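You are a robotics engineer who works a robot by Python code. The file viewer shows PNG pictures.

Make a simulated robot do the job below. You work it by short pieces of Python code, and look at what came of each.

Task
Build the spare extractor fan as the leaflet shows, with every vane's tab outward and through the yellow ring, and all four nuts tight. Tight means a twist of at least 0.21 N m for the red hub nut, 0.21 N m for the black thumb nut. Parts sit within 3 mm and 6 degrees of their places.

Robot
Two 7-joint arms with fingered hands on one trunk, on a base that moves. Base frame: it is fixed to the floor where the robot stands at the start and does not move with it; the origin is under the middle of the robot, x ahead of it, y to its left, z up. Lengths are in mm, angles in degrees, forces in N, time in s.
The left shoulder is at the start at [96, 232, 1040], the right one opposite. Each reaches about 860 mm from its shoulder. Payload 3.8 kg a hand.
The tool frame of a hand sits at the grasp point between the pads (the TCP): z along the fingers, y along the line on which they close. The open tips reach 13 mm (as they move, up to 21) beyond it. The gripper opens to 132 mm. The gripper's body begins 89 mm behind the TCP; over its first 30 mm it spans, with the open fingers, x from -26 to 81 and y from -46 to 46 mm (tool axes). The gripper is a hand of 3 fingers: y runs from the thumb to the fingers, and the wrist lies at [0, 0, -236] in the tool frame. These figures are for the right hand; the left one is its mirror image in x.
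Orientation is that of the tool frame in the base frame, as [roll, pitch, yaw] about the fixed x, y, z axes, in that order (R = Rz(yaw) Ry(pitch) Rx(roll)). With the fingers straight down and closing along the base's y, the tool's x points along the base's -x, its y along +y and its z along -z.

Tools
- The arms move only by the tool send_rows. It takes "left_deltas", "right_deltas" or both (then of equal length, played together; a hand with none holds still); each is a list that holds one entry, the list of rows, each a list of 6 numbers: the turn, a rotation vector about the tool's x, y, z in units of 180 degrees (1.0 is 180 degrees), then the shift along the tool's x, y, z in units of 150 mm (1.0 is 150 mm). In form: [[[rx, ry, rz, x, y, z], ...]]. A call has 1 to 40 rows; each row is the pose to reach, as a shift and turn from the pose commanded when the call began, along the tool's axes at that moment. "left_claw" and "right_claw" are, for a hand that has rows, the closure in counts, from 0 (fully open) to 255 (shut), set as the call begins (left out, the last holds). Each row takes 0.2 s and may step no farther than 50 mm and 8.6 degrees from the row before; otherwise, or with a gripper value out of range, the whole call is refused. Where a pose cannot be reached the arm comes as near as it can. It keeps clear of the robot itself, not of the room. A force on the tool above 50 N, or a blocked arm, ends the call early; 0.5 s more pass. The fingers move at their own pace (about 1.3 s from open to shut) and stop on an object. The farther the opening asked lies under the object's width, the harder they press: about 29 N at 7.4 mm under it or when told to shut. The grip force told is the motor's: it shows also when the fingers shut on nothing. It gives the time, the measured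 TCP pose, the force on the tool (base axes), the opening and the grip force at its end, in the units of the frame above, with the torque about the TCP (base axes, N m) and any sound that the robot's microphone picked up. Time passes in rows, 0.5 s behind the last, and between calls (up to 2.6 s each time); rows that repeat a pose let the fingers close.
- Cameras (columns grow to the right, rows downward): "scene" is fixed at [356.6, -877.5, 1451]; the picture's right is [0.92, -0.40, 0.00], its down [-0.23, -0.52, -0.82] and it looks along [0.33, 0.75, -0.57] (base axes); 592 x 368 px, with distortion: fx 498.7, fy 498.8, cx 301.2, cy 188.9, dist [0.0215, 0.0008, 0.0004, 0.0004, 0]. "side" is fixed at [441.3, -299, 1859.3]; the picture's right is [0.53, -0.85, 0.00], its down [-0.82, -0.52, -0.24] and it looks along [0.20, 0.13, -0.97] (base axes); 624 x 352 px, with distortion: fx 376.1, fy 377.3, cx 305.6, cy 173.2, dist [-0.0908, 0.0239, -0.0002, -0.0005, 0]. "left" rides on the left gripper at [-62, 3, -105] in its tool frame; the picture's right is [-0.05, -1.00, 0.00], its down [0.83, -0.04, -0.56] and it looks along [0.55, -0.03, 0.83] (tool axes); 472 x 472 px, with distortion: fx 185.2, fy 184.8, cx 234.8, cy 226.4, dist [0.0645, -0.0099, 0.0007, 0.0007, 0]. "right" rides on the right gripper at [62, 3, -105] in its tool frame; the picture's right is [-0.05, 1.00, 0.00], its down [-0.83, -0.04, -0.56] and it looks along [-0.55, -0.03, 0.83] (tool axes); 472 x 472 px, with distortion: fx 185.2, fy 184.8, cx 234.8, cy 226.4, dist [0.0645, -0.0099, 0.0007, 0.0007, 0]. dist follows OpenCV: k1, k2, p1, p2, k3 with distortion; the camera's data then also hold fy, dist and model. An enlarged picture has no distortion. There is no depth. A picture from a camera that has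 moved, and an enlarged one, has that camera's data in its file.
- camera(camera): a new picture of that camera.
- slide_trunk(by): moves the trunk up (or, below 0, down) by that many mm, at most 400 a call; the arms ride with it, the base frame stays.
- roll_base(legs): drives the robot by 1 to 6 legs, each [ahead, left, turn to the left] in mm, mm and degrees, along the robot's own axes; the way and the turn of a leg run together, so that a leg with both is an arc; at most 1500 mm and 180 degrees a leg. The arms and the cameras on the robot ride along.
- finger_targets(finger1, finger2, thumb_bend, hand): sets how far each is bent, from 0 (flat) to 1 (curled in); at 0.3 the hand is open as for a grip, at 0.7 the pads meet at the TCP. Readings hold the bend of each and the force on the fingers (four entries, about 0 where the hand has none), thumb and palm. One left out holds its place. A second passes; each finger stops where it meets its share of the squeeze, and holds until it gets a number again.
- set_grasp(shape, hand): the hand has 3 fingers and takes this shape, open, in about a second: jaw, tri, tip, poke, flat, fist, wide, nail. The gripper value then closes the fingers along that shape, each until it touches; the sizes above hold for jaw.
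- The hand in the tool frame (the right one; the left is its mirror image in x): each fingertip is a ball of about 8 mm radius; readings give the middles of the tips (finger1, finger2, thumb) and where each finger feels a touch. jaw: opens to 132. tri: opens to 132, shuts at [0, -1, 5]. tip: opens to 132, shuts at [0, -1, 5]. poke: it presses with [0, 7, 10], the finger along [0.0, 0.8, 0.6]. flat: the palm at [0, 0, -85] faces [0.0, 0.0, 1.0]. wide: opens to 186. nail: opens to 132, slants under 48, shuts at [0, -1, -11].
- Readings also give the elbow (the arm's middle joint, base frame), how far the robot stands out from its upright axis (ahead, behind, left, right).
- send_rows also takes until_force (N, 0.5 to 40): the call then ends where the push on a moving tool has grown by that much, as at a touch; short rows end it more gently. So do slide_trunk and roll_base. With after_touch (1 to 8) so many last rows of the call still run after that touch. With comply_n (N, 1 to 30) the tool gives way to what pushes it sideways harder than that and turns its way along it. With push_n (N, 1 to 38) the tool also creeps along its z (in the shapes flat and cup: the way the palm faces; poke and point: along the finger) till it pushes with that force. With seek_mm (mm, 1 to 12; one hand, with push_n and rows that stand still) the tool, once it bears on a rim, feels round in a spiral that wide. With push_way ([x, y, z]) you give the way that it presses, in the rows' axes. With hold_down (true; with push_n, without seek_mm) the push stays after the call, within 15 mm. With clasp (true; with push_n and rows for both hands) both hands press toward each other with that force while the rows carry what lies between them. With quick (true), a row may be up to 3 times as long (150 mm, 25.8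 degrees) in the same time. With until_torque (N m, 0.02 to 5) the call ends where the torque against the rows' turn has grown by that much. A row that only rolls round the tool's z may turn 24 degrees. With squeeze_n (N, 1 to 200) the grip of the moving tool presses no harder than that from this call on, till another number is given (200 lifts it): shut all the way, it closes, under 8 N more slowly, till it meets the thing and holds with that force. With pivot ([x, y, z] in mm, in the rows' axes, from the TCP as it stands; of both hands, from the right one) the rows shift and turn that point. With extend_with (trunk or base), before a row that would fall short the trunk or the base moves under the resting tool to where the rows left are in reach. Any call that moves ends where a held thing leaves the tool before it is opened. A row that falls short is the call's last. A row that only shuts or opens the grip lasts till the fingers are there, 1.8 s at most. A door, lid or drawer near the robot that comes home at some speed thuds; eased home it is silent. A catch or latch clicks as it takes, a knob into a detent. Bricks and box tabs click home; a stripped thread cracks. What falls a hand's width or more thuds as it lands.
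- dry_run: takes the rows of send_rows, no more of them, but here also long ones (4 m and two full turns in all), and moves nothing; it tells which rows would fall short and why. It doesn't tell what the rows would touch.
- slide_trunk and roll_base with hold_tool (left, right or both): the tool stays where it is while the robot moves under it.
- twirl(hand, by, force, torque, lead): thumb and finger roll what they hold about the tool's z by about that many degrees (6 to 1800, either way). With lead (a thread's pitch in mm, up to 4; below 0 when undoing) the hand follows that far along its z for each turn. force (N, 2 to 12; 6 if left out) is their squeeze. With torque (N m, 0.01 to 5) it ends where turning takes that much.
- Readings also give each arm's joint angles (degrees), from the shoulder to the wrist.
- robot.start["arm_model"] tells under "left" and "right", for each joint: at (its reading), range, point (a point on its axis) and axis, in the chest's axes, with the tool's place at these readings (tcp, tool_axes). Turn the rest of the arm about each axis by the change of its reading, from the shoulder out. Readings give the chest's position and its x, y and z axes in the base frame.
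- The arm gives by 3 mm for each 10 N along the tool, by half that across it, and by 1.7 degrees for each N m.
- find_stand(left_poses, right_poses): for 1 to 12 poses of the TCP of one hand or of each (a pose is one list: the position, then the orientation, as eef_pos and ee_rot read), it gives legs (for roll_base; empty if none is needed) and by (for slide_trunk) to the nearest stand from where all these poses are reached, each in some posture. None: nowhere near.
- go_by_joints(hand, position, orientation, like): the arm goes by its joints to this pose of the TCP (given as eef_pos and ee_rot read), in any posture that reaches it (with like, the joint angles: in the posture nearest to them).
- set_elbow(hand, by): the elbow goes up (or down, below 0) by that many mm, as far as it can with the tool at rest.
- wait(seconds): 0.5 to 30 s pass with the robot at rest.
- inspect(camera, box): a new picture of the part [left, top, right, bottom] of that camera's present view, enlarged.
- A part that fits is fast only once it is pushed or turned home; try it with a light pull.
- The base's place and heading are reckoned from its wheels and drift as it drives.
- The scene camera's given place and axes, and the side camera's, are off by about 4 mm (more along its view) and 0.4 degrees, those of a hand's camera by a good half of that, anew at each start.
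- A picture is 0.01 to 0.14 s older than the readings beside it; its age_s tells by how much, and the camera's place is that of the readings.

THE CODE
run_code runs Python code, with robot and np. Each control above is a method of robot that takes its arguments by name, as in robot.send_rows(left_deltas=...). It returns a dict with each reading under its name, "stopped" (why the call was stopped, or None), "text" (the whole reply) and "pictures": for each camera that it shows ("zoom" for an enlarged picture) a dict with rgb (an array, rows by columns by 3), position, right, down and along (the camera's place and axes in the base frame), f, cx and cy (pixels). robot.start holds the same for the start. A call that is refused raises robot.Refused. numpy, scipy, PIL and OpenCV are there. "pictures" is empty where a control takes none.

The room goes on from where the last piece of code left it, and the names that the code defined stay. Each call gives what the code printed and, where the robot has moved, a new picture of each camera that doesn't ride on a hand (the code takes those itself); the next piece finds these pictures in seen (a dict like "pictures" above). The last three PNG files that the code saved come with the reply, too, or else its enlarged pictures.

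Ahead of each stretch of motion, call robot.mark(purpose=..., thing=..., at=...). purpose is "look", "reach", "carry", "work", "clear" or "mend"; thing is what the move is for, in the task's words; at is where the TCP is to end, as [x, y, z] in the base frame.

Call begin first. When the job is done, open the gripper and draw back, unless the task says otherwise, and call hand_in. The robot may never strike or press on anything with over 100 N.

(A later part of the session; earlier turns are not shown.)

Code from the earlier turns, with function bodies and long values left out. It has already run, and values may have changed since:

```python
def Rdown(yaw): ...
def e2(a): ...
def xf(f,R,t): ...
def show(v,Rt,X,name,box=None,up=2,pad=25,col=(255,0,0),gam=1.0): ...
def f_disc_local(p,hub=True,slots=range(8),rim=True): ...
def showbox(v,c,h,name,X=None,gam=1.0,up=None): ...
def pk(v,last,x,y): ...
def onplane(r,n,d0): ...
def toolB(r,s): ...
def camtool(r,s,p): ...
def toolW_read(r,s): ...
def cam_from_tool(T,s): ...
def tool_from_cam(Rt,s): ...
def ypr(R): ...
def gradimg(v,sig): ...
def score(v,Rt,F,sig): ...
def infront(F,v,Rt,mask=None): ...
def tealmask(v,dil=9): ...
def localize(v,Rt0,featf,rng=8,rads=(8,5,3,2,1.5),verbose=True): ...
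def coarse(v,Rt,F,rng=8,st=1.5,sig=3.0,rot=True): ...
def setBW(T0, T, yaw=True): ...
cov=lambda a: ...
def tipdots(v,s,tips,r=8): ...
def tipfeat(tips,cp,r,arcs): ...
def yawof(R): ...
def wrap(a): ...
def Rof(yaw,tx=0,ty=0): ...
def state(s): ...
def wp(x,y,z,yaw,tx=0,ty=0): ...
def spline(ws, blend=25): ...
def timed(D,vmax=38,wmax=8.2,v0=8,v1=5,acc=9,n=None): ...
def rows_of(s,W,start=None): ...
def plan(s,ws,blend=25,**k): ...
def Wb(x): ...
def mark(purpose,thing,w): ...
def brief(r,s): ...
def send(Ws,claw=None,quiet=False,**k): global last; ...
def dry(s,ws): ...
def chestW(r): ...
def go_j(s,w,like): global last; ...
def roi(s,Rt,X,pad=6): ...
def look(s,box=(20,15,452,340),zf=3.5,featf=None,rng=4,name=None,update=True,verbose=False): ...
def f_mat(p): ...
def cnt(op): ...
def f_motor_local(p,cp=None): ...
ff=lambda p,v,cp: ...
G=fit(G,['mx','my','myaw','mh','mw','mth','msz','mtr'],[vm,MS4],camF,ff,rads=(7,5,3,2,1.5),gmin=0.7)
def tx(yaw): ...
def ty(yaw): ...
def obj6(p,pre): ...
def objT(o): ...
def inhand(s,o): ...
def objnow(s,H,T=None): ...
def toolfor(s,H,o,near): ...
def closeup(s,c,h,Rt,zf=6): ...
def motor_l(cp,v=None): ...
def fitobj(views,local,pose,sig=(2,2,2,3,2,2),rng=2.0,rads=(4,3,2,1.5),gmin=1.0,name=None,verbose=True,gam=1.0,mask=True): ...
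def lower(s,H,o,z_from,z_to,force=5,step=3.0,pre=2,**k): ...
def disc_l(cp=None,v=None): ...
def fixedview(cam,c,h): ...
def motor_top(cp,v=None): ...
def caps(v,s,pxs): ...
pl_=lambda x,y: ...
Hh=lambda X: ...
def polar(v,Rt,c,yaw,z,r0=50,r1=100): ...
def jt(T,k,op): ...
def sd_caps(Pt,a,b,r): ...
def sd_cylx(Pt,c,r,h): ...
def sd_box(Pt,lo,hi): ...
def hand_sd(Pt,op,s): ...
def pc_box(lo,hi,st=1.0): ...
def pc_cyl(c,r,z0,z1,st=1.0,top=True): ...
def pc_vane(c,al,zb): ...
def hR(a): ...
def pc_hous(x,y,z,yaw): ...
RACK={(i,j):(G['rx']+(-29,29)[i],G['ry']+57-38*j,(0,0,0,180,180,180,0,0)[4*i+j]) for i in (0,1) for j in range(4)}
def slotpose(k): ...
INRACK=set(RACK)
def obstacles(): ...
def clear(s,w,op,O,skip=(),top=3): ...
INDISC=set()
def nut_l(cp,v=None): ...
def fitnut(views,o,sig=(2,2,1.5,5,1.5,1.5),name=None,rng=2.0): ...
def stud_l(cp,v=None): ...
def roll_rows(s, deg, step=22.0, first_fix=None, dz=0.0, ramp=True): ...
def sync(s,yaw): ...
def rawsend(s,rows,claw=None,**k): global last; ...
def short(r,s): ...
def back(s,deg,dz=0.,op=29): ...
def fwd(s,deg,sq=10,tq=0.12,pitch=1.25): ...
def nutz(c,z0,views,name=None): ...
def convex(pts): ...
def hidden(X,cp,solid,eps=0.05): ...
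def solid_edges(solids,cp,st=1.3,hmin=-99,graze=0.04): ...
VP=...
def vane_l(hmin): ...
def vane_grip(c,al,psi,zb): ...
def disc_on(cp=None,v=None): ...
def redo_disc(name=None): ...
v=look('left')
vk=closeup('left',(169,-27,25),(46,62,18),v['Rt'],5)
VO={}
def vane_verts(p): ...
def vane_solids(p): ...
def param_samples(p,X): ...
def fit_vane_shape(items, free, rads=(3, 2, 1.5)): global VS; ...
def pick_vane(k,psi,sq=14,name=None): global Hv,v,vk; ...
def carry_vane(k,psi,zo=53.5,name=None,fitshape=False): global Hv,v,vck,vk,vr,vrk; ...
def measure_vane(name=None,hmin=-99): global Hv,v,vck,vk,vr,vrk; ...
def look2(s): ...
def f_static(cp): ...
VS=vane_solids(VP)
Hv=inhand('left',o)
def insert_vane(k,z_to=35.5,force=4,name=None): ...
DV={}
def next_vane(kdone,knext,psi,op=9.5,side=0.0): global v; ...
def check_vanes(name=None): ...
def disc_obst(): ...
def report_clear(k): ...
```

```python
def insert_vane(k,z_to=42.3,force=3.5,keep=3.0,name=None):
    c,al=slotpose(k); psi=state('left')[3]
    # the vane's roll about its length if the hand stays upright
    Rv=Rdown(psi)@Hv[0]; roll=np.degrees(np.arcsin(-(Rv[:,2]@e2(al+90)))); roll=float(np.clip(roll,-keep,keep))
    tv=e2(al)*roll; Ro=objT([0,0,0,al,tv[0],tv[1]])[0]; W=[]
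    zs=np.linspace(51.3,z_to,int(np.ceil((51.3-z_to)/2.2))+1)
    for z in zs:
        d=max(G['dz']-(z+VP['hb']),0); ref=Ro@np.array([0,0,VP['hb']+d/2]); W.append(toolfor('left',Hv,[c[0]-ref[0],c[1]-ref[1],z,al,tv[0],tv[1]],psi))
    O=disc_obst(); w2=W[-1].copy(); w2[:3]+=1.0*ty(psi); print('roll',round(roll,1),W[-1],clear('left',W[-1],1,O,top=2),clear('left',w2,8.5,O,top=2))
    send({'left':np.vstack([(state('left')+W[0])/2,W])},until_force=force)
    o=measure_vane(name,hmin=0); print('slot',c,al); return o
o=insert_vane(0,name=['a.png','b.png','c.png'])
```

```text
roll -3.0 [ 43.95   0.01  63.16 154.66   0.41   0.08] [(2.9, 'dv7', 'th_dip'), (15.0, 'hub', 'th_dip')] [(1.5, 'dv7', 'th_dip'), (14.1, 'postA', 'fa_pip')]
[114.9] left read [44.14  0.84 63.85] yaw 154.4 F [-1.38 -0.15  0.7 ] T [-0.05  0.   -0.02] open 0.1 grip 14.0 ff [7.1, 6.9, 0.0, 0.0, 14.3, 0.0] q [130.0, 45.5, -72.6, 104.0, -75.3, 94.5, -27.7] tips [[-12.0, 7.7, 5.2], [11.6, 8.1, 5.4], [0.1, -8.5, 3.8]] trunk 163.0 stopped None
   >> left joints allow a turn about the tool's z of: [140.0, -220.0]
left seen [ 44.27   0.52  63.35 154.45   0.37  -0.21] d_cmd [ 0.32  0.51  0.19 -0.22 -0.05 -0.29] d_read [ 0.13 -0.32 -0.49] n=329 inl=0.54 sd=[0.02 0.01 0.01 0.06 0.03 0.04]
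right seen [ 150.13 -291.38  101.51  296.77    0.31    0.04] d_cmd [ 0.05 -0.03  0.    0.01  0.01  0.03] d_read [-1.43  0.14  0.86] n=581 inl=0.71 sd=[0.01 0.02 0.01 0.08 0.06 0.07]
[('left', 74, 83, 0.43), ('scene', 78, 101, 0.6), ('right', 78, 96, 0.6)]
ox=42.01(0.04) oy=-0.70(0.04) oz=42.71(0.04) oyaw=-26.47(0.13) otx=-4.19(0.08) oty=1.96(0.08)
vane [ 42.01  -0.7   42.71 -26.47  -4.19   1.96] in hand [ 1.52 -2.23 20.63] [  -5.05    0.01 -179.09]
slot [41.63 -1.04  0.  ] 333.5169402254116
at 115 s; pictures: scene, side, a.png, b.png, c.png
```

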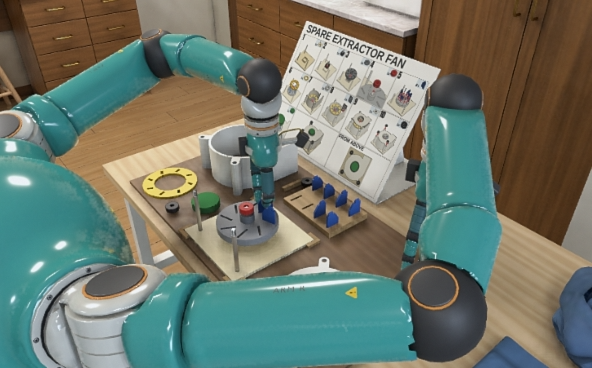

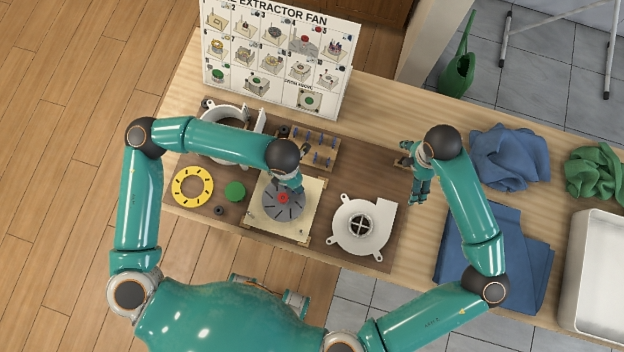

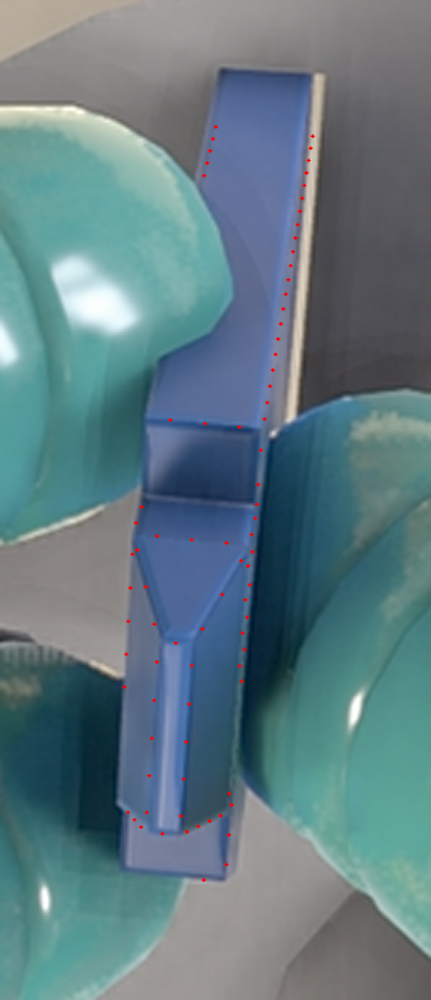

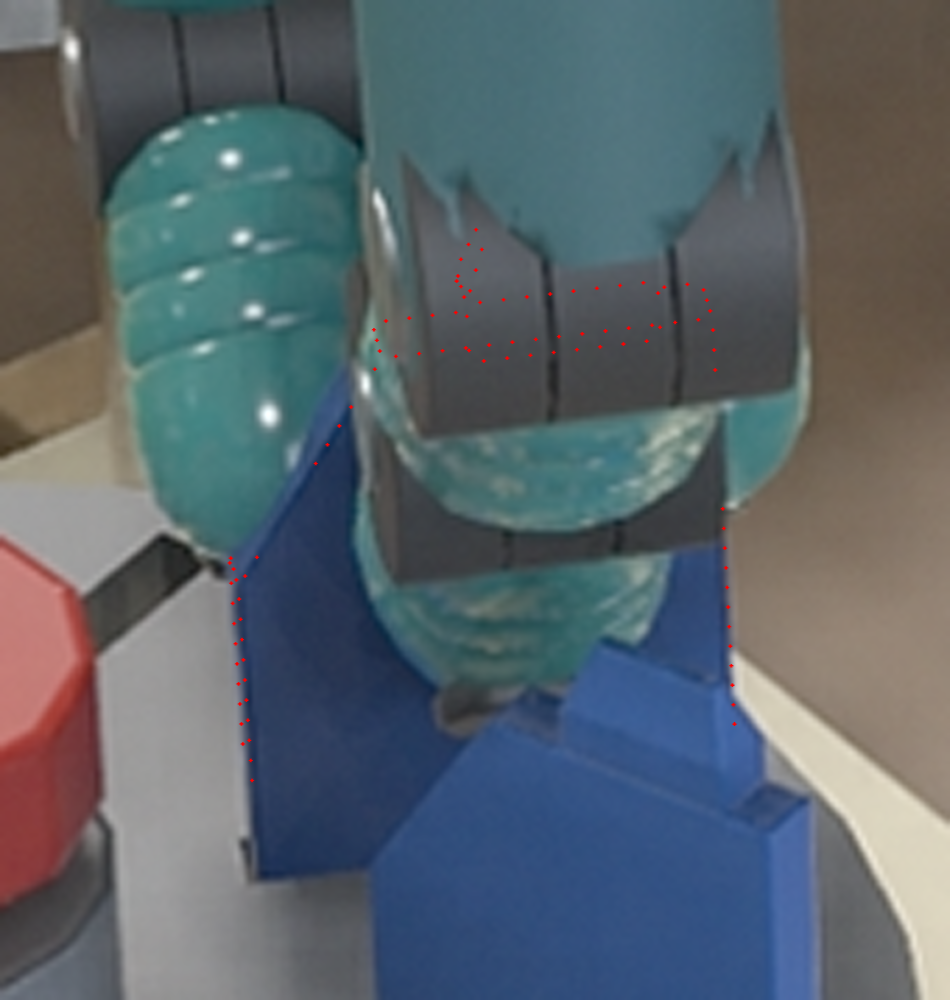

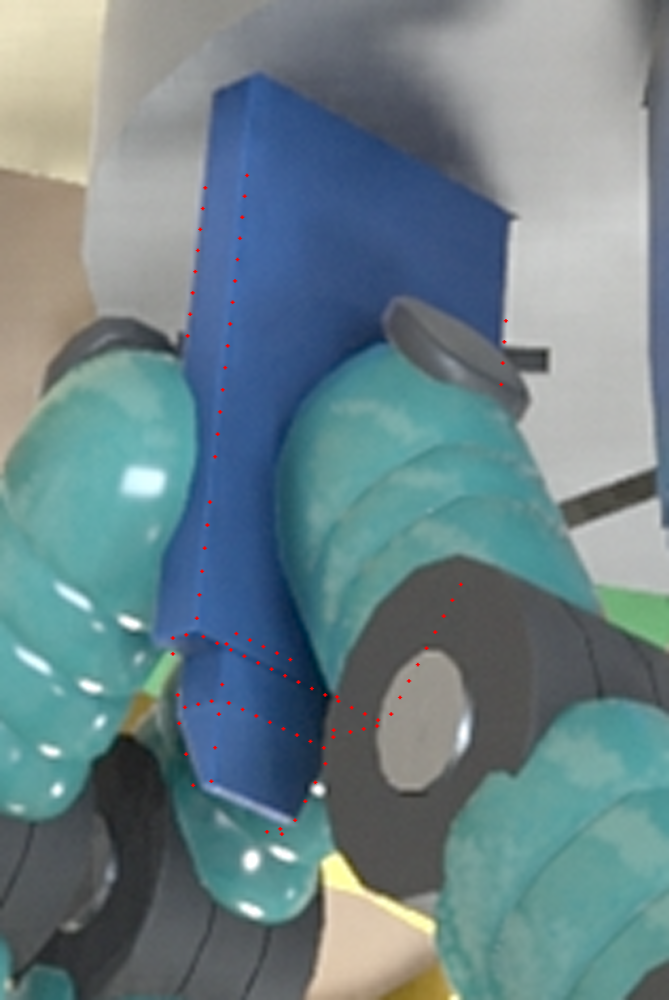

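```python
next_vane(0,(0,2),180,op=9,side=0.3)
check_vanes(['a.png'])
```

```text
left seen [141.48 -45.55  61.82 180.26   0.42   0.1 ] d_cmd [ 0.06 -0.11  0.82  0.26  0.42  0.1 ] d_read [-0.13  0.23  0.28] n=558 inl=0.64 sd=[0.01 0.01 0.01 0.03 0.02 0.03]
right seen [ 150.17 -291.35  101.48  296.78    0.31    0.03] d_cmd [ 0.04  0.03 -0.03  0.01  0.   -0.01] d_read [-1.51  0.1   0.84] n=592 inl=0.71 sd=[0.01 0.02 0.01 0.08 0.06 0.07]
disc [ 0.62 -0.03 36.32 -1.38 -0.03 -0.02]
0 [ 42.01  -0.84  39.33 333.4   -2.91   1.47] d [0.35 0.17] -0.2
7 [ 28.75 -30.15  39.45 288.64  -0.03   0.15] d [-0.19 -0.4 ] 0.0
at 118 s; pictures: scene, side, a.png
```

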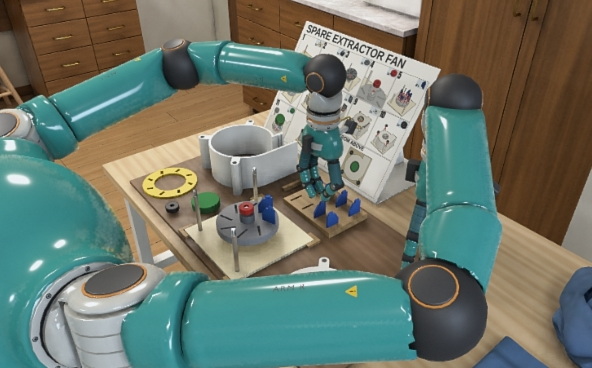

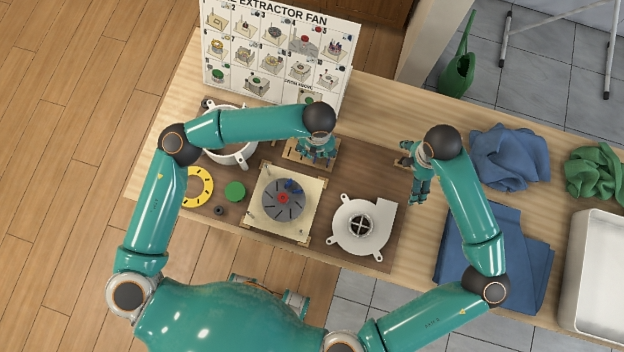

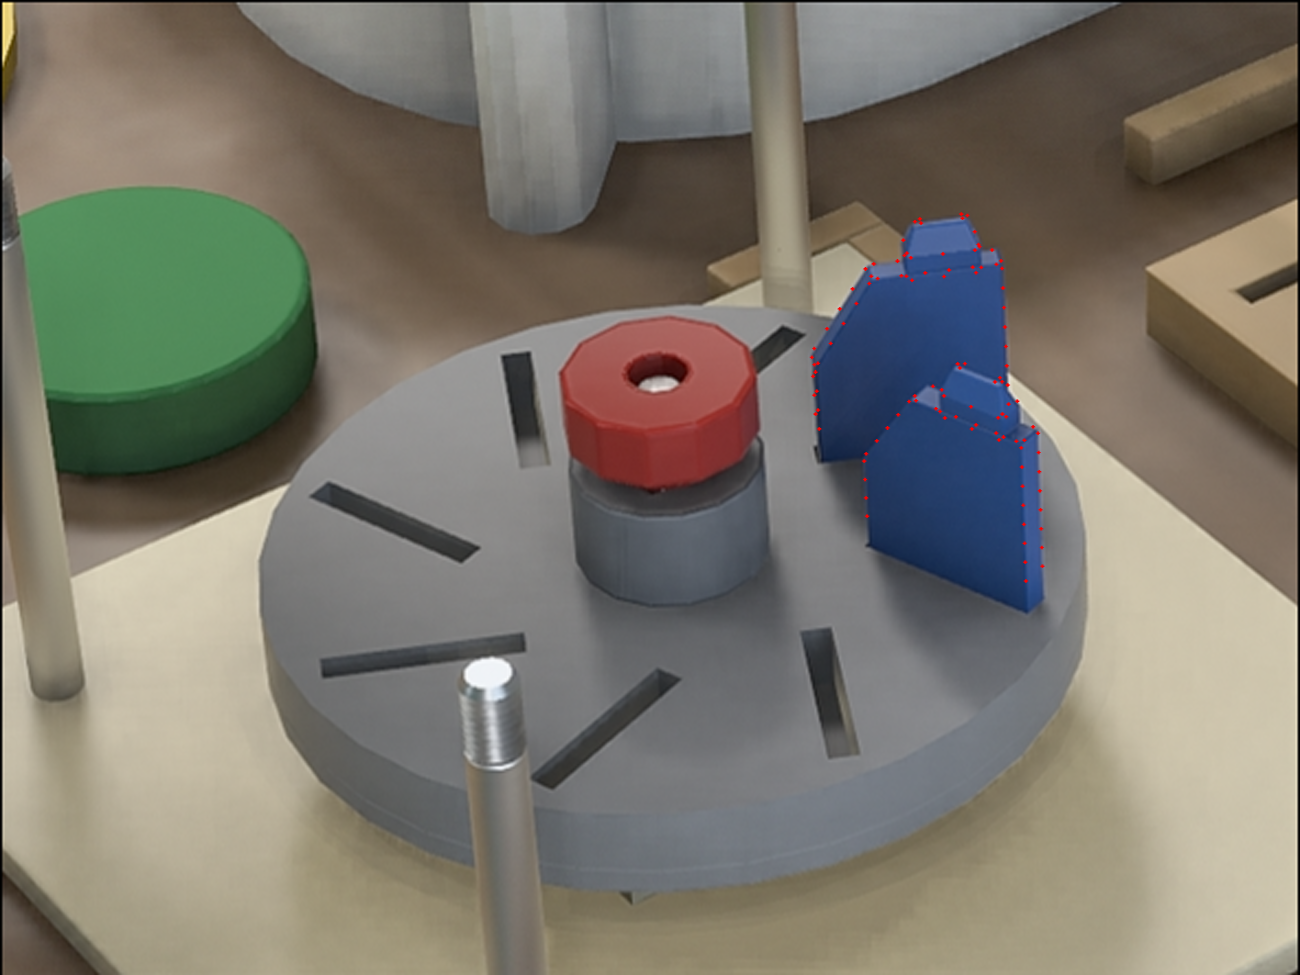

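```python
def insert_vane(k,z_to=41.8,force=3.5,keep=3.5,name=None,creep=0.25,bias=0.0):
    c,al=slotpose(k); psi=state('left')[3]; n=e2(al+90)
    Rv=Rdown(psi)@Hv[0]; roll=np.degrees(np.arcsin(-(Rv[:,2]@n))); roll=float(np.clip(roll,-keep,keep))
    tv=e2(al)*roll; Ro=objT([0,0,0,al,tv[0],tv[1]])[0]; W=[]
    zs=np.linspace(51.3,z_to,int(np.ceil((51.3-z_to)/2.0))+1)
    for z in zs:
        d=max(G['dz']-(z+VP['hb']),0); u=np.clip((d-1.5)/4.5,0,1)      # u: from the foot on the slot's line to the pinch on it
        ref=Ro@np.array([0,0,VP['hb']*(1-u)+16.5*u]); off=ty(psi)*(creep*(1-u)+bias*u)
        W.append(toolfor('left',Hv,[c[0]-ref[0]+off[0],c[1]-ref[1]+off[1],z,al,tv[0],tv[1]],psi))
    O=disc_obst(); w2=W[-1].copy(); w2[:3]+=0.8*ty(psi); print('roll',round(roll,1),W[-1],clear('left',W[-1],1,O,top=2),clear('left',w2,8.5,O,top=2))
    send({'left':np.vstack([(state('left')+W[0])/2,W])},until_force=force)
    o=measure_vane(name,hmin=0); print('slot',c,al); return o
o=pick_vane((0,2),180,sq=10)
o=carry_vane(1,198.5,zo=53.5,name=['a.png','b.png']); print(slotpose(1))
```

```text
[120.1] left read [139.66 -44.54  27.45] yaw 179.7 F [ 0.6  -0.47 -0.3 ] T [-0.02 -0.    0.01] open 0.6 grip 10.5 ff [3.6, 2.7, 0.0, 0.0, 6.2, 0.0] q [129.0, 33.1, -78.3, 75.8, -79.8, 91.4, -19.6] tips [[-11.8, 8.2, 4.9], [12.3, 7.9, 4.5], [-0.1, -8.6, 4.1]] trunk 163.0 stopped None
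   >> left joints allow a turn about the tool's z of: [150.0, -220.0]
left seen [141.01 -44.89  28.65 179.8   -0.36   0.02] d_cmd [-0.41  0.55 -0.45 -0.2  -0.36  0.02] d_read [ 1.35 -0.35  1.21] n=396 inl=0.53 sd=[0.01 0.01 0.01 0.02 0.02 0.02]
[('left', 97, 101, 0.27), ('scene', 63, 74, 0.56)]
ox=140.31(0.09) oy=-46.40(0.04) oz=7.29(0.06) oyaw=-0.41(0.10) otx=-2.79(0.06) oty=-0.83(0.17)
vane [140.31 -46.4    7.29  -0.41  -2.79  -0.83] in hand [ 0.69 -1.38 21.37]
left seen [ 30.    29.23  75.35 198.75   0.28   0.07] d_cmd [-0.54 -0.59  0.48 -0.07  0.28  0.07] d_read [-1.36  0.23 -0.5 ] n=363 inl=0.61 sd=[0.02 0.01 0.01 0.05 0.03 0.03]
right seen [ 150.1  -291.33  101.86  296.76    0.29    0.01] d_cmd [-0.07  0.02  0.38 -0.02 -0.02 -0.02] d_read [-1.48  0.1   0.91] n=556 inl=0.67 sd=[0.01 0.02 0.01 0.08 0.06 0.07]
[('left', 103, 106, 0.31), ('scene', 127, 161, 0.53), ('right', 82, 105, 0.43)]
ox=29.62(0.03) oy=28.13(0.02) oz=55.21(0.03) oyaw=17.79(0.08) otx=-2.54(0.04) oty=-0.95(0.06)
vane [29.62 28.13 55.21 17.79 -2.54 -0.95] in hand [ 0.72 -1.02 20.14] [  -2.99    0.06 -179.04]
(array([30.34, 28.29,  0.  ]), np.float64(18.602832148653423))
at 123 s; pictures: scene, side, a.png, b.png
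```

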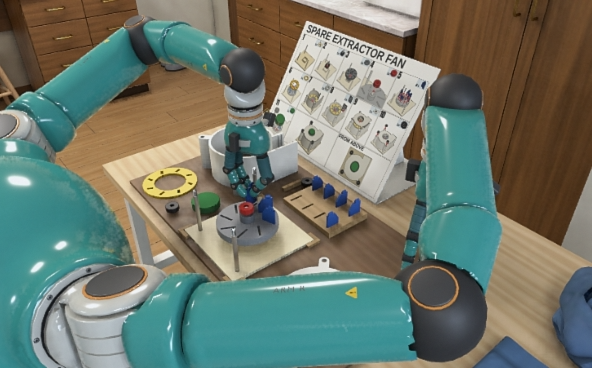

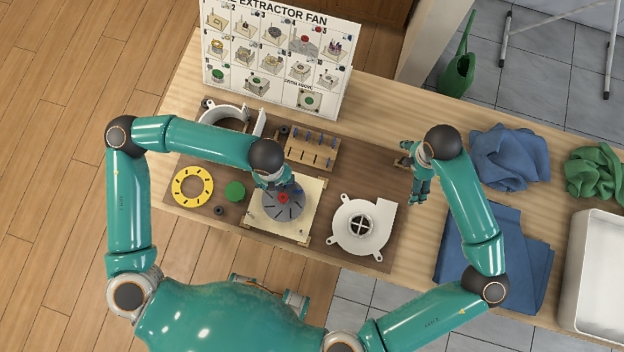

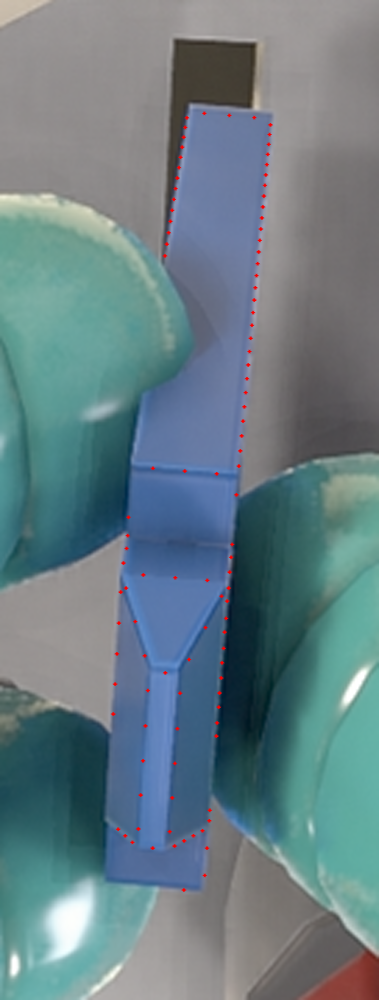

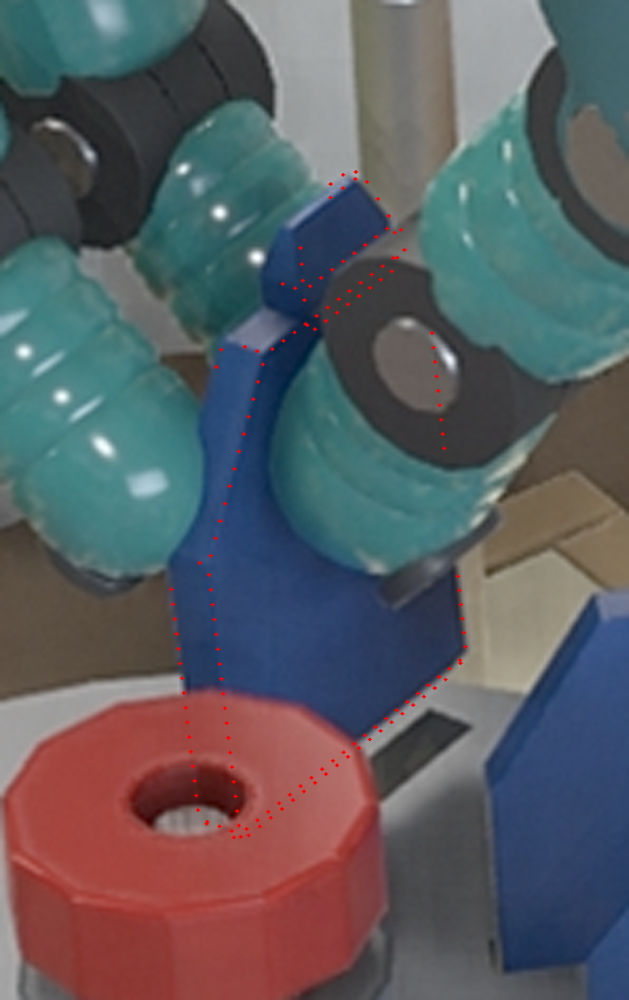

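```python
o=insert_vane(1,z_to=42.0,name=['a.png','b.png'])
```

```text
roll -3.0 [ 30.99  28.69  62.14 199.57  -0.04   0.1 ] [(1.1, 'dv0', 'th_dip'), (14.0, 'hub', 'th_dip')] [(-0.6, 'dv0', 'th_dip'), (14.1, 'hub', 'th_dip')]
[124.5] left read [31.65 28.93 60.45] yaw -160.6 F [-0.96  0.67 -0.2 ] T [ 0.02  0.01 -0.02] open 0.7 grip 10.1 ff [4.5, 4.7, 0.1, 0.0, 8.8, 0.0] q [132.0, 51.9, -76.1, 110.1, -72.3, 90.8, 17.0] tips [[-11.8, 8.2, 4.9], [12.3, 7.9, 4.5], [0.4, -7.5, 4.0]] trunk 163.0 stopped None
   >> left joints allow a turn about the tool's z of: [190.0, -160.0]
left seen [ 31.29  29.44  61.61 199.57  -0.08   0.47] d_cmd [ 0.3   0.75 -0.53  0.   -0.04  0.37] d_read [-0.36  0.52  1.16] n=338 inl=0.57 sd=[0.02 0.01 0.01 0.05 0.03 0.04]
right seen [ 150.12 -291.27  101.77  296.77    0.31    0.03] d_cmd [ 0.02  0.05 -0.09  0.01  0.01  0.02] d_read [-1.46  0.15  0.83] n=553 inl=0.70 sd=[0.01 0.01 0.01 0.08 0.06 0.07]
[('left', 89, 89, 0.28), ('scene', 75, 100, 0.66), ('right', 37, 39, 0.54)]
ox=30.53(0.04) oy=28.18(0.04) oz=41.30(0.05) oyaw=18.50(0.10) otx=-2.92(0.06) oty=0.05(0.10)
vane [30.53 28.18 41.3  18.5  -2.92  0.05] in hand [ 0.97 -0.97 20.32] [  -2.82   -0.56 -178.9 ]
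slot [30.34 28.29  0.  ] 18.602832148653423
at 125 s; pictures: scene, side, a.png, b.png
```

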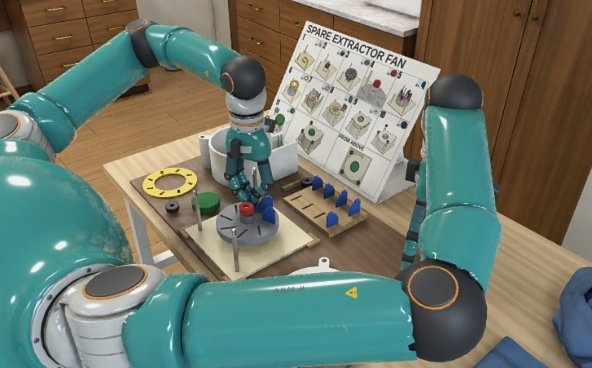

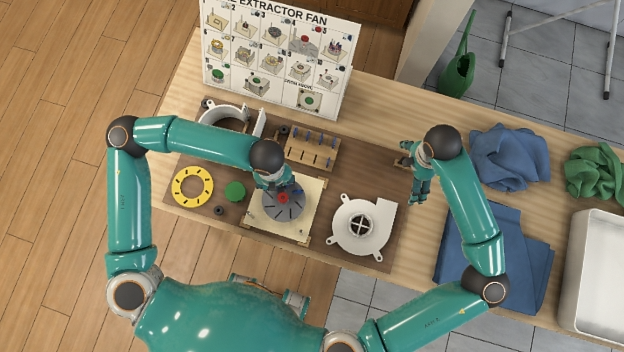

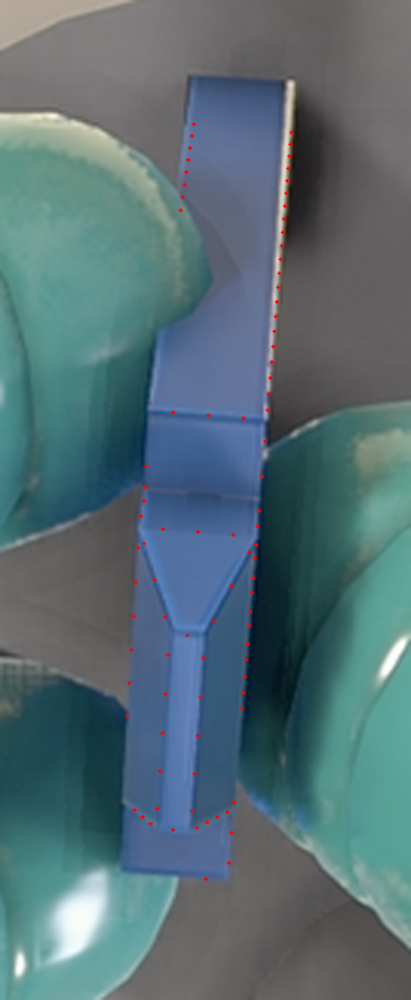

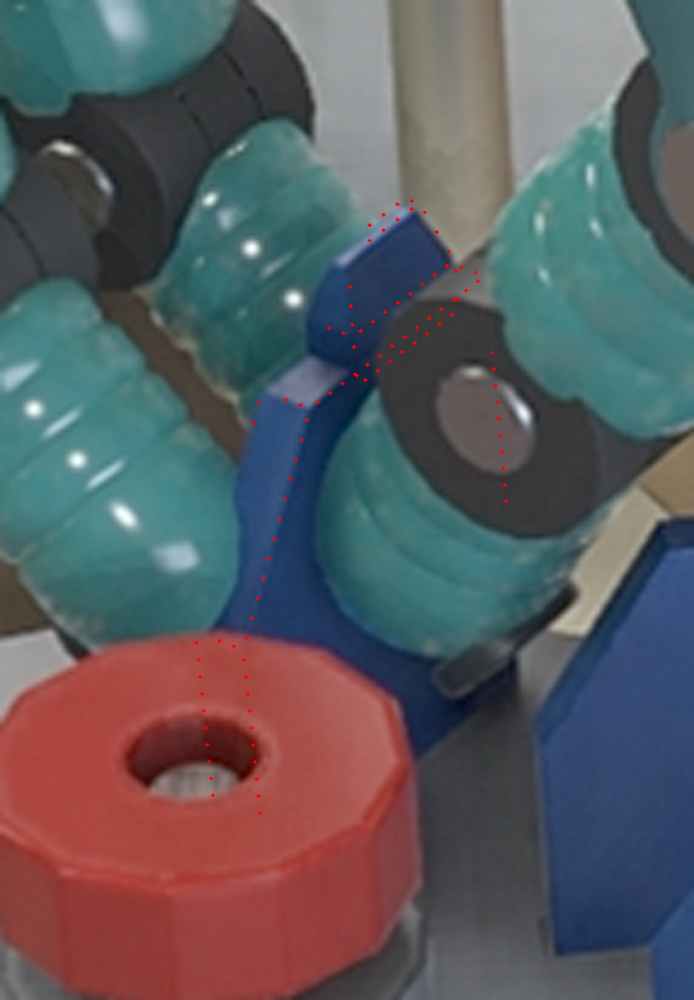

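```python
g=vane_grip(VO[1,2][:2],0,180,7.4); print(clear('left',g,9,obstacles(),skip=('rv12',)))
g=vane_grip(VO[1,3][:2],0,180,7.4); print(clear('left',g,9,obstacles(),skip=('rv13',)))
next_vane(1,(1,2),180,op=8.5,side=0.0)
check_vanes(['a.png'])
```

```text
[(-0.9, 'rv11', 'fa_dip'), (2.6, 'rv13', 'th_dip'), (7.0, 'rack', 'fa_tip')]
[(-0.8, 'rv12', 'fb_dip'), (7.0, 'rack', 'fa_tip'), (27.1, 'rv03', 'fa_tip')]
left seen [199.71 -46.78  63.2  180.21   0.19  -0.46] d_cmd [ 0.3  -1.2   2.2   0.21  0.19 -0.46] d_read [0.24 0.31 0.86] n=473 inl=0.57 sd=[0.01 0.01 0.01 0.03 0.03 0.05]
right seen [ 150.2  -291.21  101.73  296.79    0.31    0.04] d_cmd [ 0.08  0.06 -0.04  0.02  0.    0.  ] d_read [-1.39  0.22  0.78] n=512 inl=0.72 sd=[0.01 0.02 0.01 0.09 0.06 0.07]
disc [ 0.64 -0.06 36.3  -1.39 -0.04 -0.02]
0 [ 41.75  -1.35  39.32 333.76  -0.08   0.26] d [ 0.07 -0.29] 0.2
1 [30.06 28.04 39.23 18.83 -0.07 -0.09] d [-0.31 -0.21] 0.2
7 [ 28.79 -30.16  39.44 288.58   0.04   0.13] d [-0.17 -0.37] -0.0
at 128 s; pictures: scene, side, a.png
```

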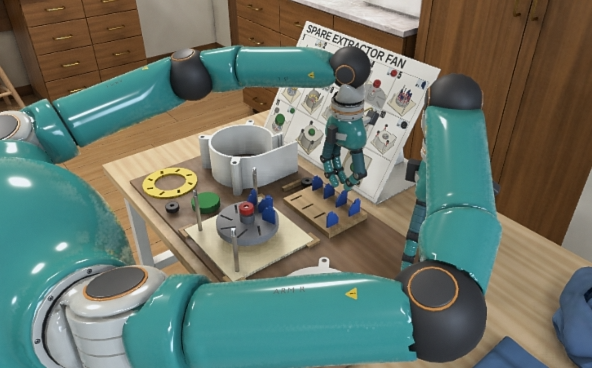

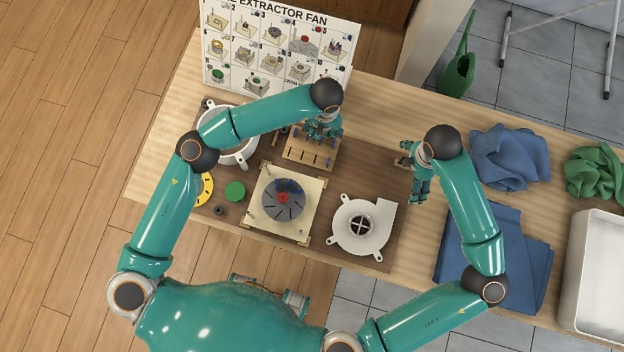

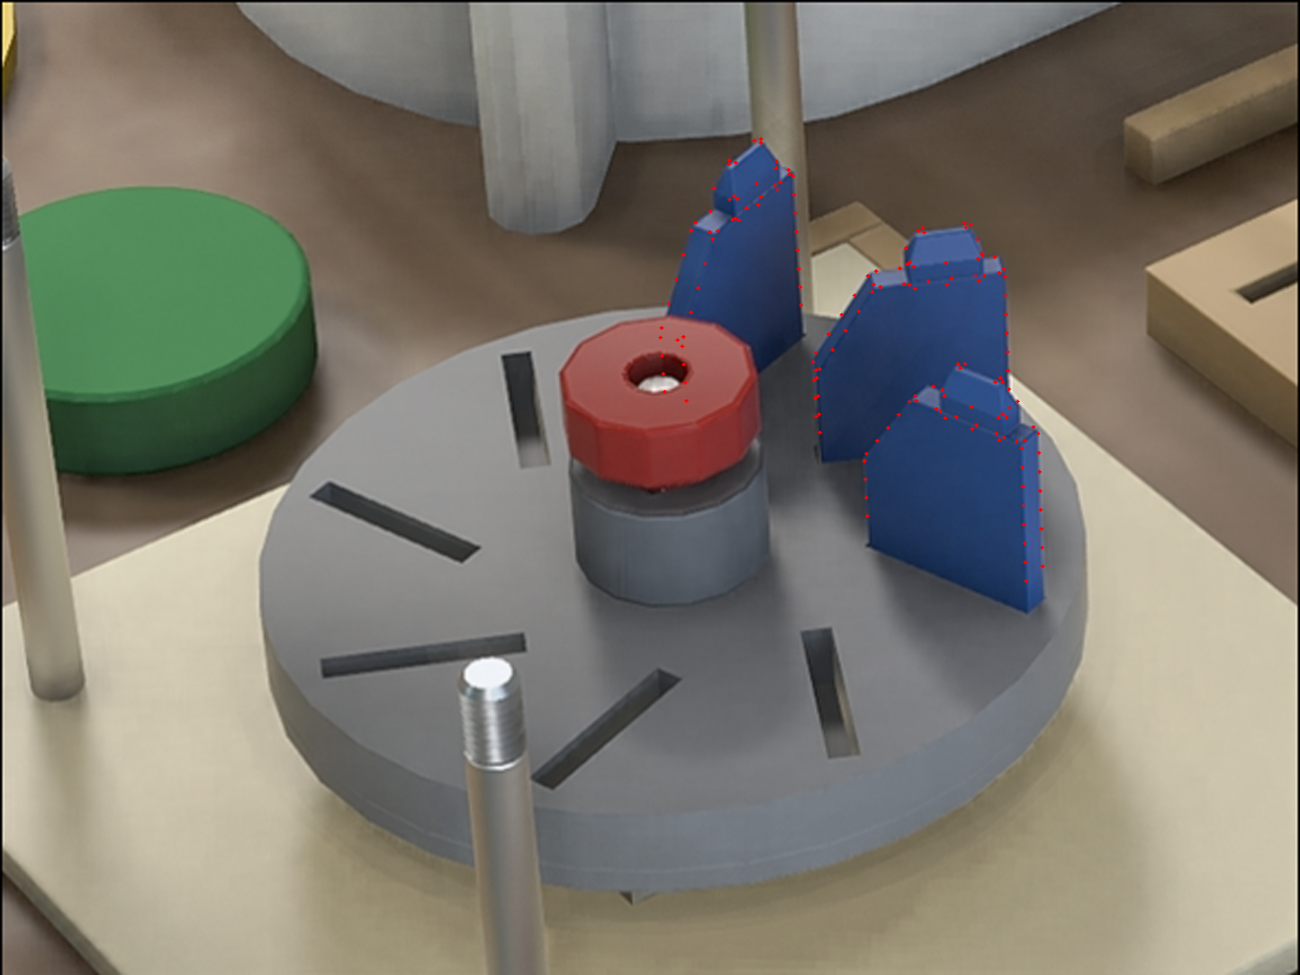

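```python
def pick_vane(k,psi,sq=10,name=None,side=-0.5):
    global Hv,v,vk
    al=RACK[k][2]; g=vane_grip(VO[k][:2],al,psi,7.4); g[:3]+=side*ty(psi)
    send({'left':plan('left',[np.r_[g[:2],state('left')[2]-8,g[3:]],g],blend=4,vmax=11,v0=3,v1=2.5,acc=3.5)},quiet=True)
    send({'left':np.array([state('left')])},claw={'left':255},squeeze_n=sq)
    INRACK.discard(k)
    v=look('left',rng=2); vk=closeup('left',(VO[k][0],VO[k][1],25),(18,14,20),v['Rt']); vck=fixedview('scene',(VO[k][0],VO[k][1],25),(18,14,20))
    o=fitobj([vk,vck],vane_l(0.5),VO[k],sig=(.5,.6,.4,1.5,2,1),rng=0.8,gmin=0.7,name=name,gam=0.7); Hv=inhand('left',o); print('vane',o,'in hand',Hv[1]); return o
o=pick_vane((1,2),180,side=-1.1)
o=carry_vane(2,243.5,zo=53.5,name=['a.png','b.png','c.png']); print(slotpose(2))
```

```text
[130.3] left read [200.82 -45.06  27.45] yaw -179.8 F [ 0.41 -0.   -0.2 ] T [ 0.01  0.01 -0.02] open 0.3 grip 10.2 ff [3.7, 3.4, 0.0, 0.0, 6.7, 0.0] q [130.3, 26.3, -79.1, 55.4, -80.7, 93.1, -32.5] tips [[-11.8, 7.9, 4.9], [12.1, 7.9, 4.2], [-0.5, -9.0, 4.5]] trunk 163.0 stopped None
   >> left joints allow a turn about the tool's z of: [140.0, -210.0]
left seen [200.07 -46.3   28.62 180.22  -0.2   -0.17] d_cmd [ 0.67  0.38 -0.48  0.22 -0.2  -0.17] d_read [-0.75 -1.24  1.17] n=261 inl=0.58 sd=[0.02 0.01 0.01 0.04 0.04 0.05]
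[('left', 95, 98, 0.28), ('scene', 63, 83, 0.28)]
ox=198.27(0.09) oy=-46.79(0.04) oz=7.77(0.05) oyaw=0.20(0.10) otx=1.28(0.07) oty=-0.32(0.17)
vane [198.27 -46.79   7.77   0.2    1.28  -0.32] in hand [ 1.87 -0.41 20.84]
left seen [  0.98  44.59  74.04 243.31  -0.28   0.3 ] d_cmd [-1.13  1.76 -0.3  -0.29 -0.28  0.3 ] d_read [-1.04  1.29 -1.1 ] n=348 inl=0.57 sd=[0.01 0.01 0.01 0.05 0.03 0.04]
right seen [ 150.09 -291.35  101.76  296.77    0.3     0.02] d_cmd [-0.11 -0.14  0.03 -0.02 -0.01 -0.02] d_read [-1.47  0.17  0.92] n=514 inl=0.69 sd=[0.01 0.02 0.01 0.08 0.06 0.07]
[('left', 87, 93, 0.27), ('scene', 87, 91, 0.47), ('right', 110, 169, 0.41)]
ox=0.76(0.02) oy=42.62(0.04) oz=53.90(0.03) oyaw=62.86(0.06) otx=-1.08(0.08) oty=-0.63(0.04)
vane [ 0.76 42.62 53.9  62.86 -1.08 -0.63] in hand [ 1.73 -0.73 20.15] [  -1.19   -0.3  -179.54]
(array([ 1.64, 40.98,  0.  ]), np.float64(63.58595419522322))
at 134 s; pictures: scene, side, a.png, b.png, c.png
```

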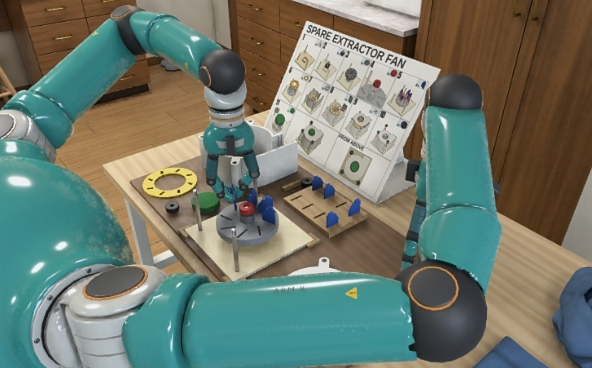

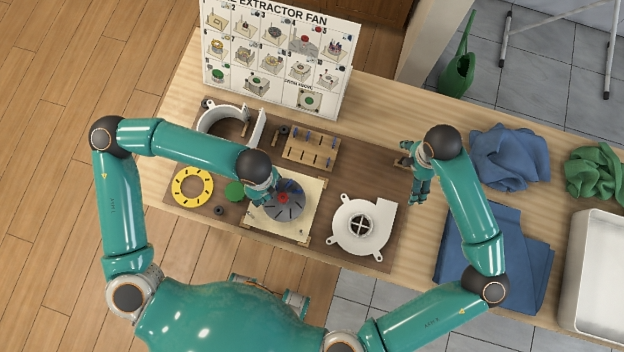

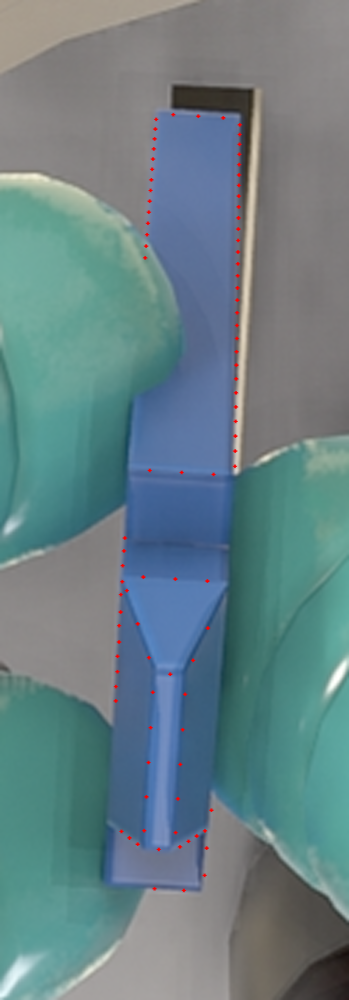

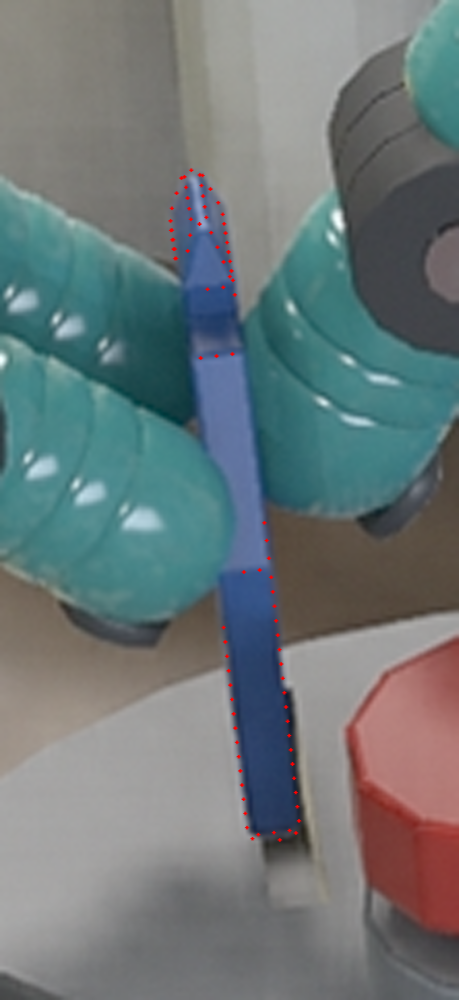

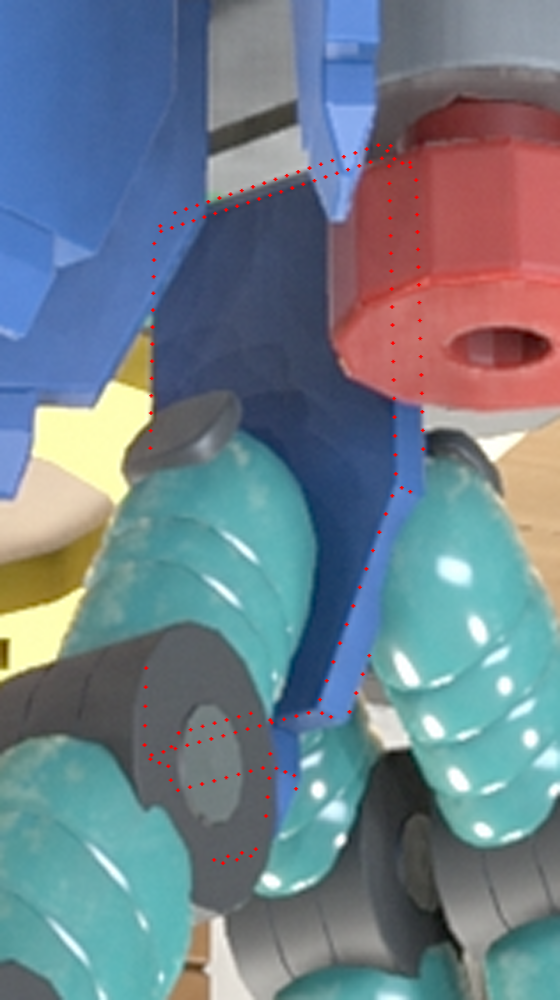

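```python
o=insert_vane(2,z_to=42.0,name=['a.png','b.png'])
```

```text
roll -1.2 [  2.    42.61  62.16 244.05   0.26  -0.13] [(1.3, 'dv1', 'th_dip'), (14.7, 'hub', 'th_dip')] [(-0.4, 'dv1', 'th_dip'), (14.8, 'hub', 'th_dip')]
[135.6] left read [ 3.29 41.42 61.35] yaw -115.9 F [-0.58  0.56  0.2 ] T [ 0.02  0.05 -0.01] open 0.3 grip 9.9 ff [5.0, 4.6, 0.1, 0.0, 8.8, 0.0] q [136.5, 55.3, -80.0, 117.2, -69.5, 87.1, 64.9] tips [[-11.8, 7.9, 4.9], [12.1, 7.9, 4.2], [-0.5, -8.7, 3.8]] trunk 163.0 stopped None
   >> left joints allow a turn about the tool's z of: [240.0, -110.0]
left seen [  2.38  42.29  62.14 244.18   0.39  -0.18] d_cmd [ 0.38 -0.32 -0.02  0.13  0.13 -0.05] d_read [-0.91  0.87  0.79] n=328 inl=0.56 sd=[0.01 0.01 0.01 0.05 0.03 0.03]
right seen [ 150.01 -291.25  101.81  296.77    0.31    0.02] d_cmd [-0.08  0.09  0.05  0.    0.01  0.  ] d_read [-1.47  0.15  0.87] n=512 inl=0.69 sd=[0.01 0.02 0.01 0.08 0.06 0.07]
[('left', 65, 72, 0.16), ('scene', 76, 76, 0.32), ('right', 75, 103, 0.61)]
ox=1.79(0.03) oy=40.60(0.06) oz=41.88(0.03) oyaw=63.79(0.07) otx=0.16(0.12) oty=0.53(0.06)
vane [ 1.79 40.6  41.88 63.79  0.16  0.53] in hand [ 1.93 -0.21 20.25] [   0.54   -0.52 -179.61]
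slot [ 1.64 40.98  0.  ] 63.58595419522322
at 136 s; pictures: scene, side, a.png, b.png
```

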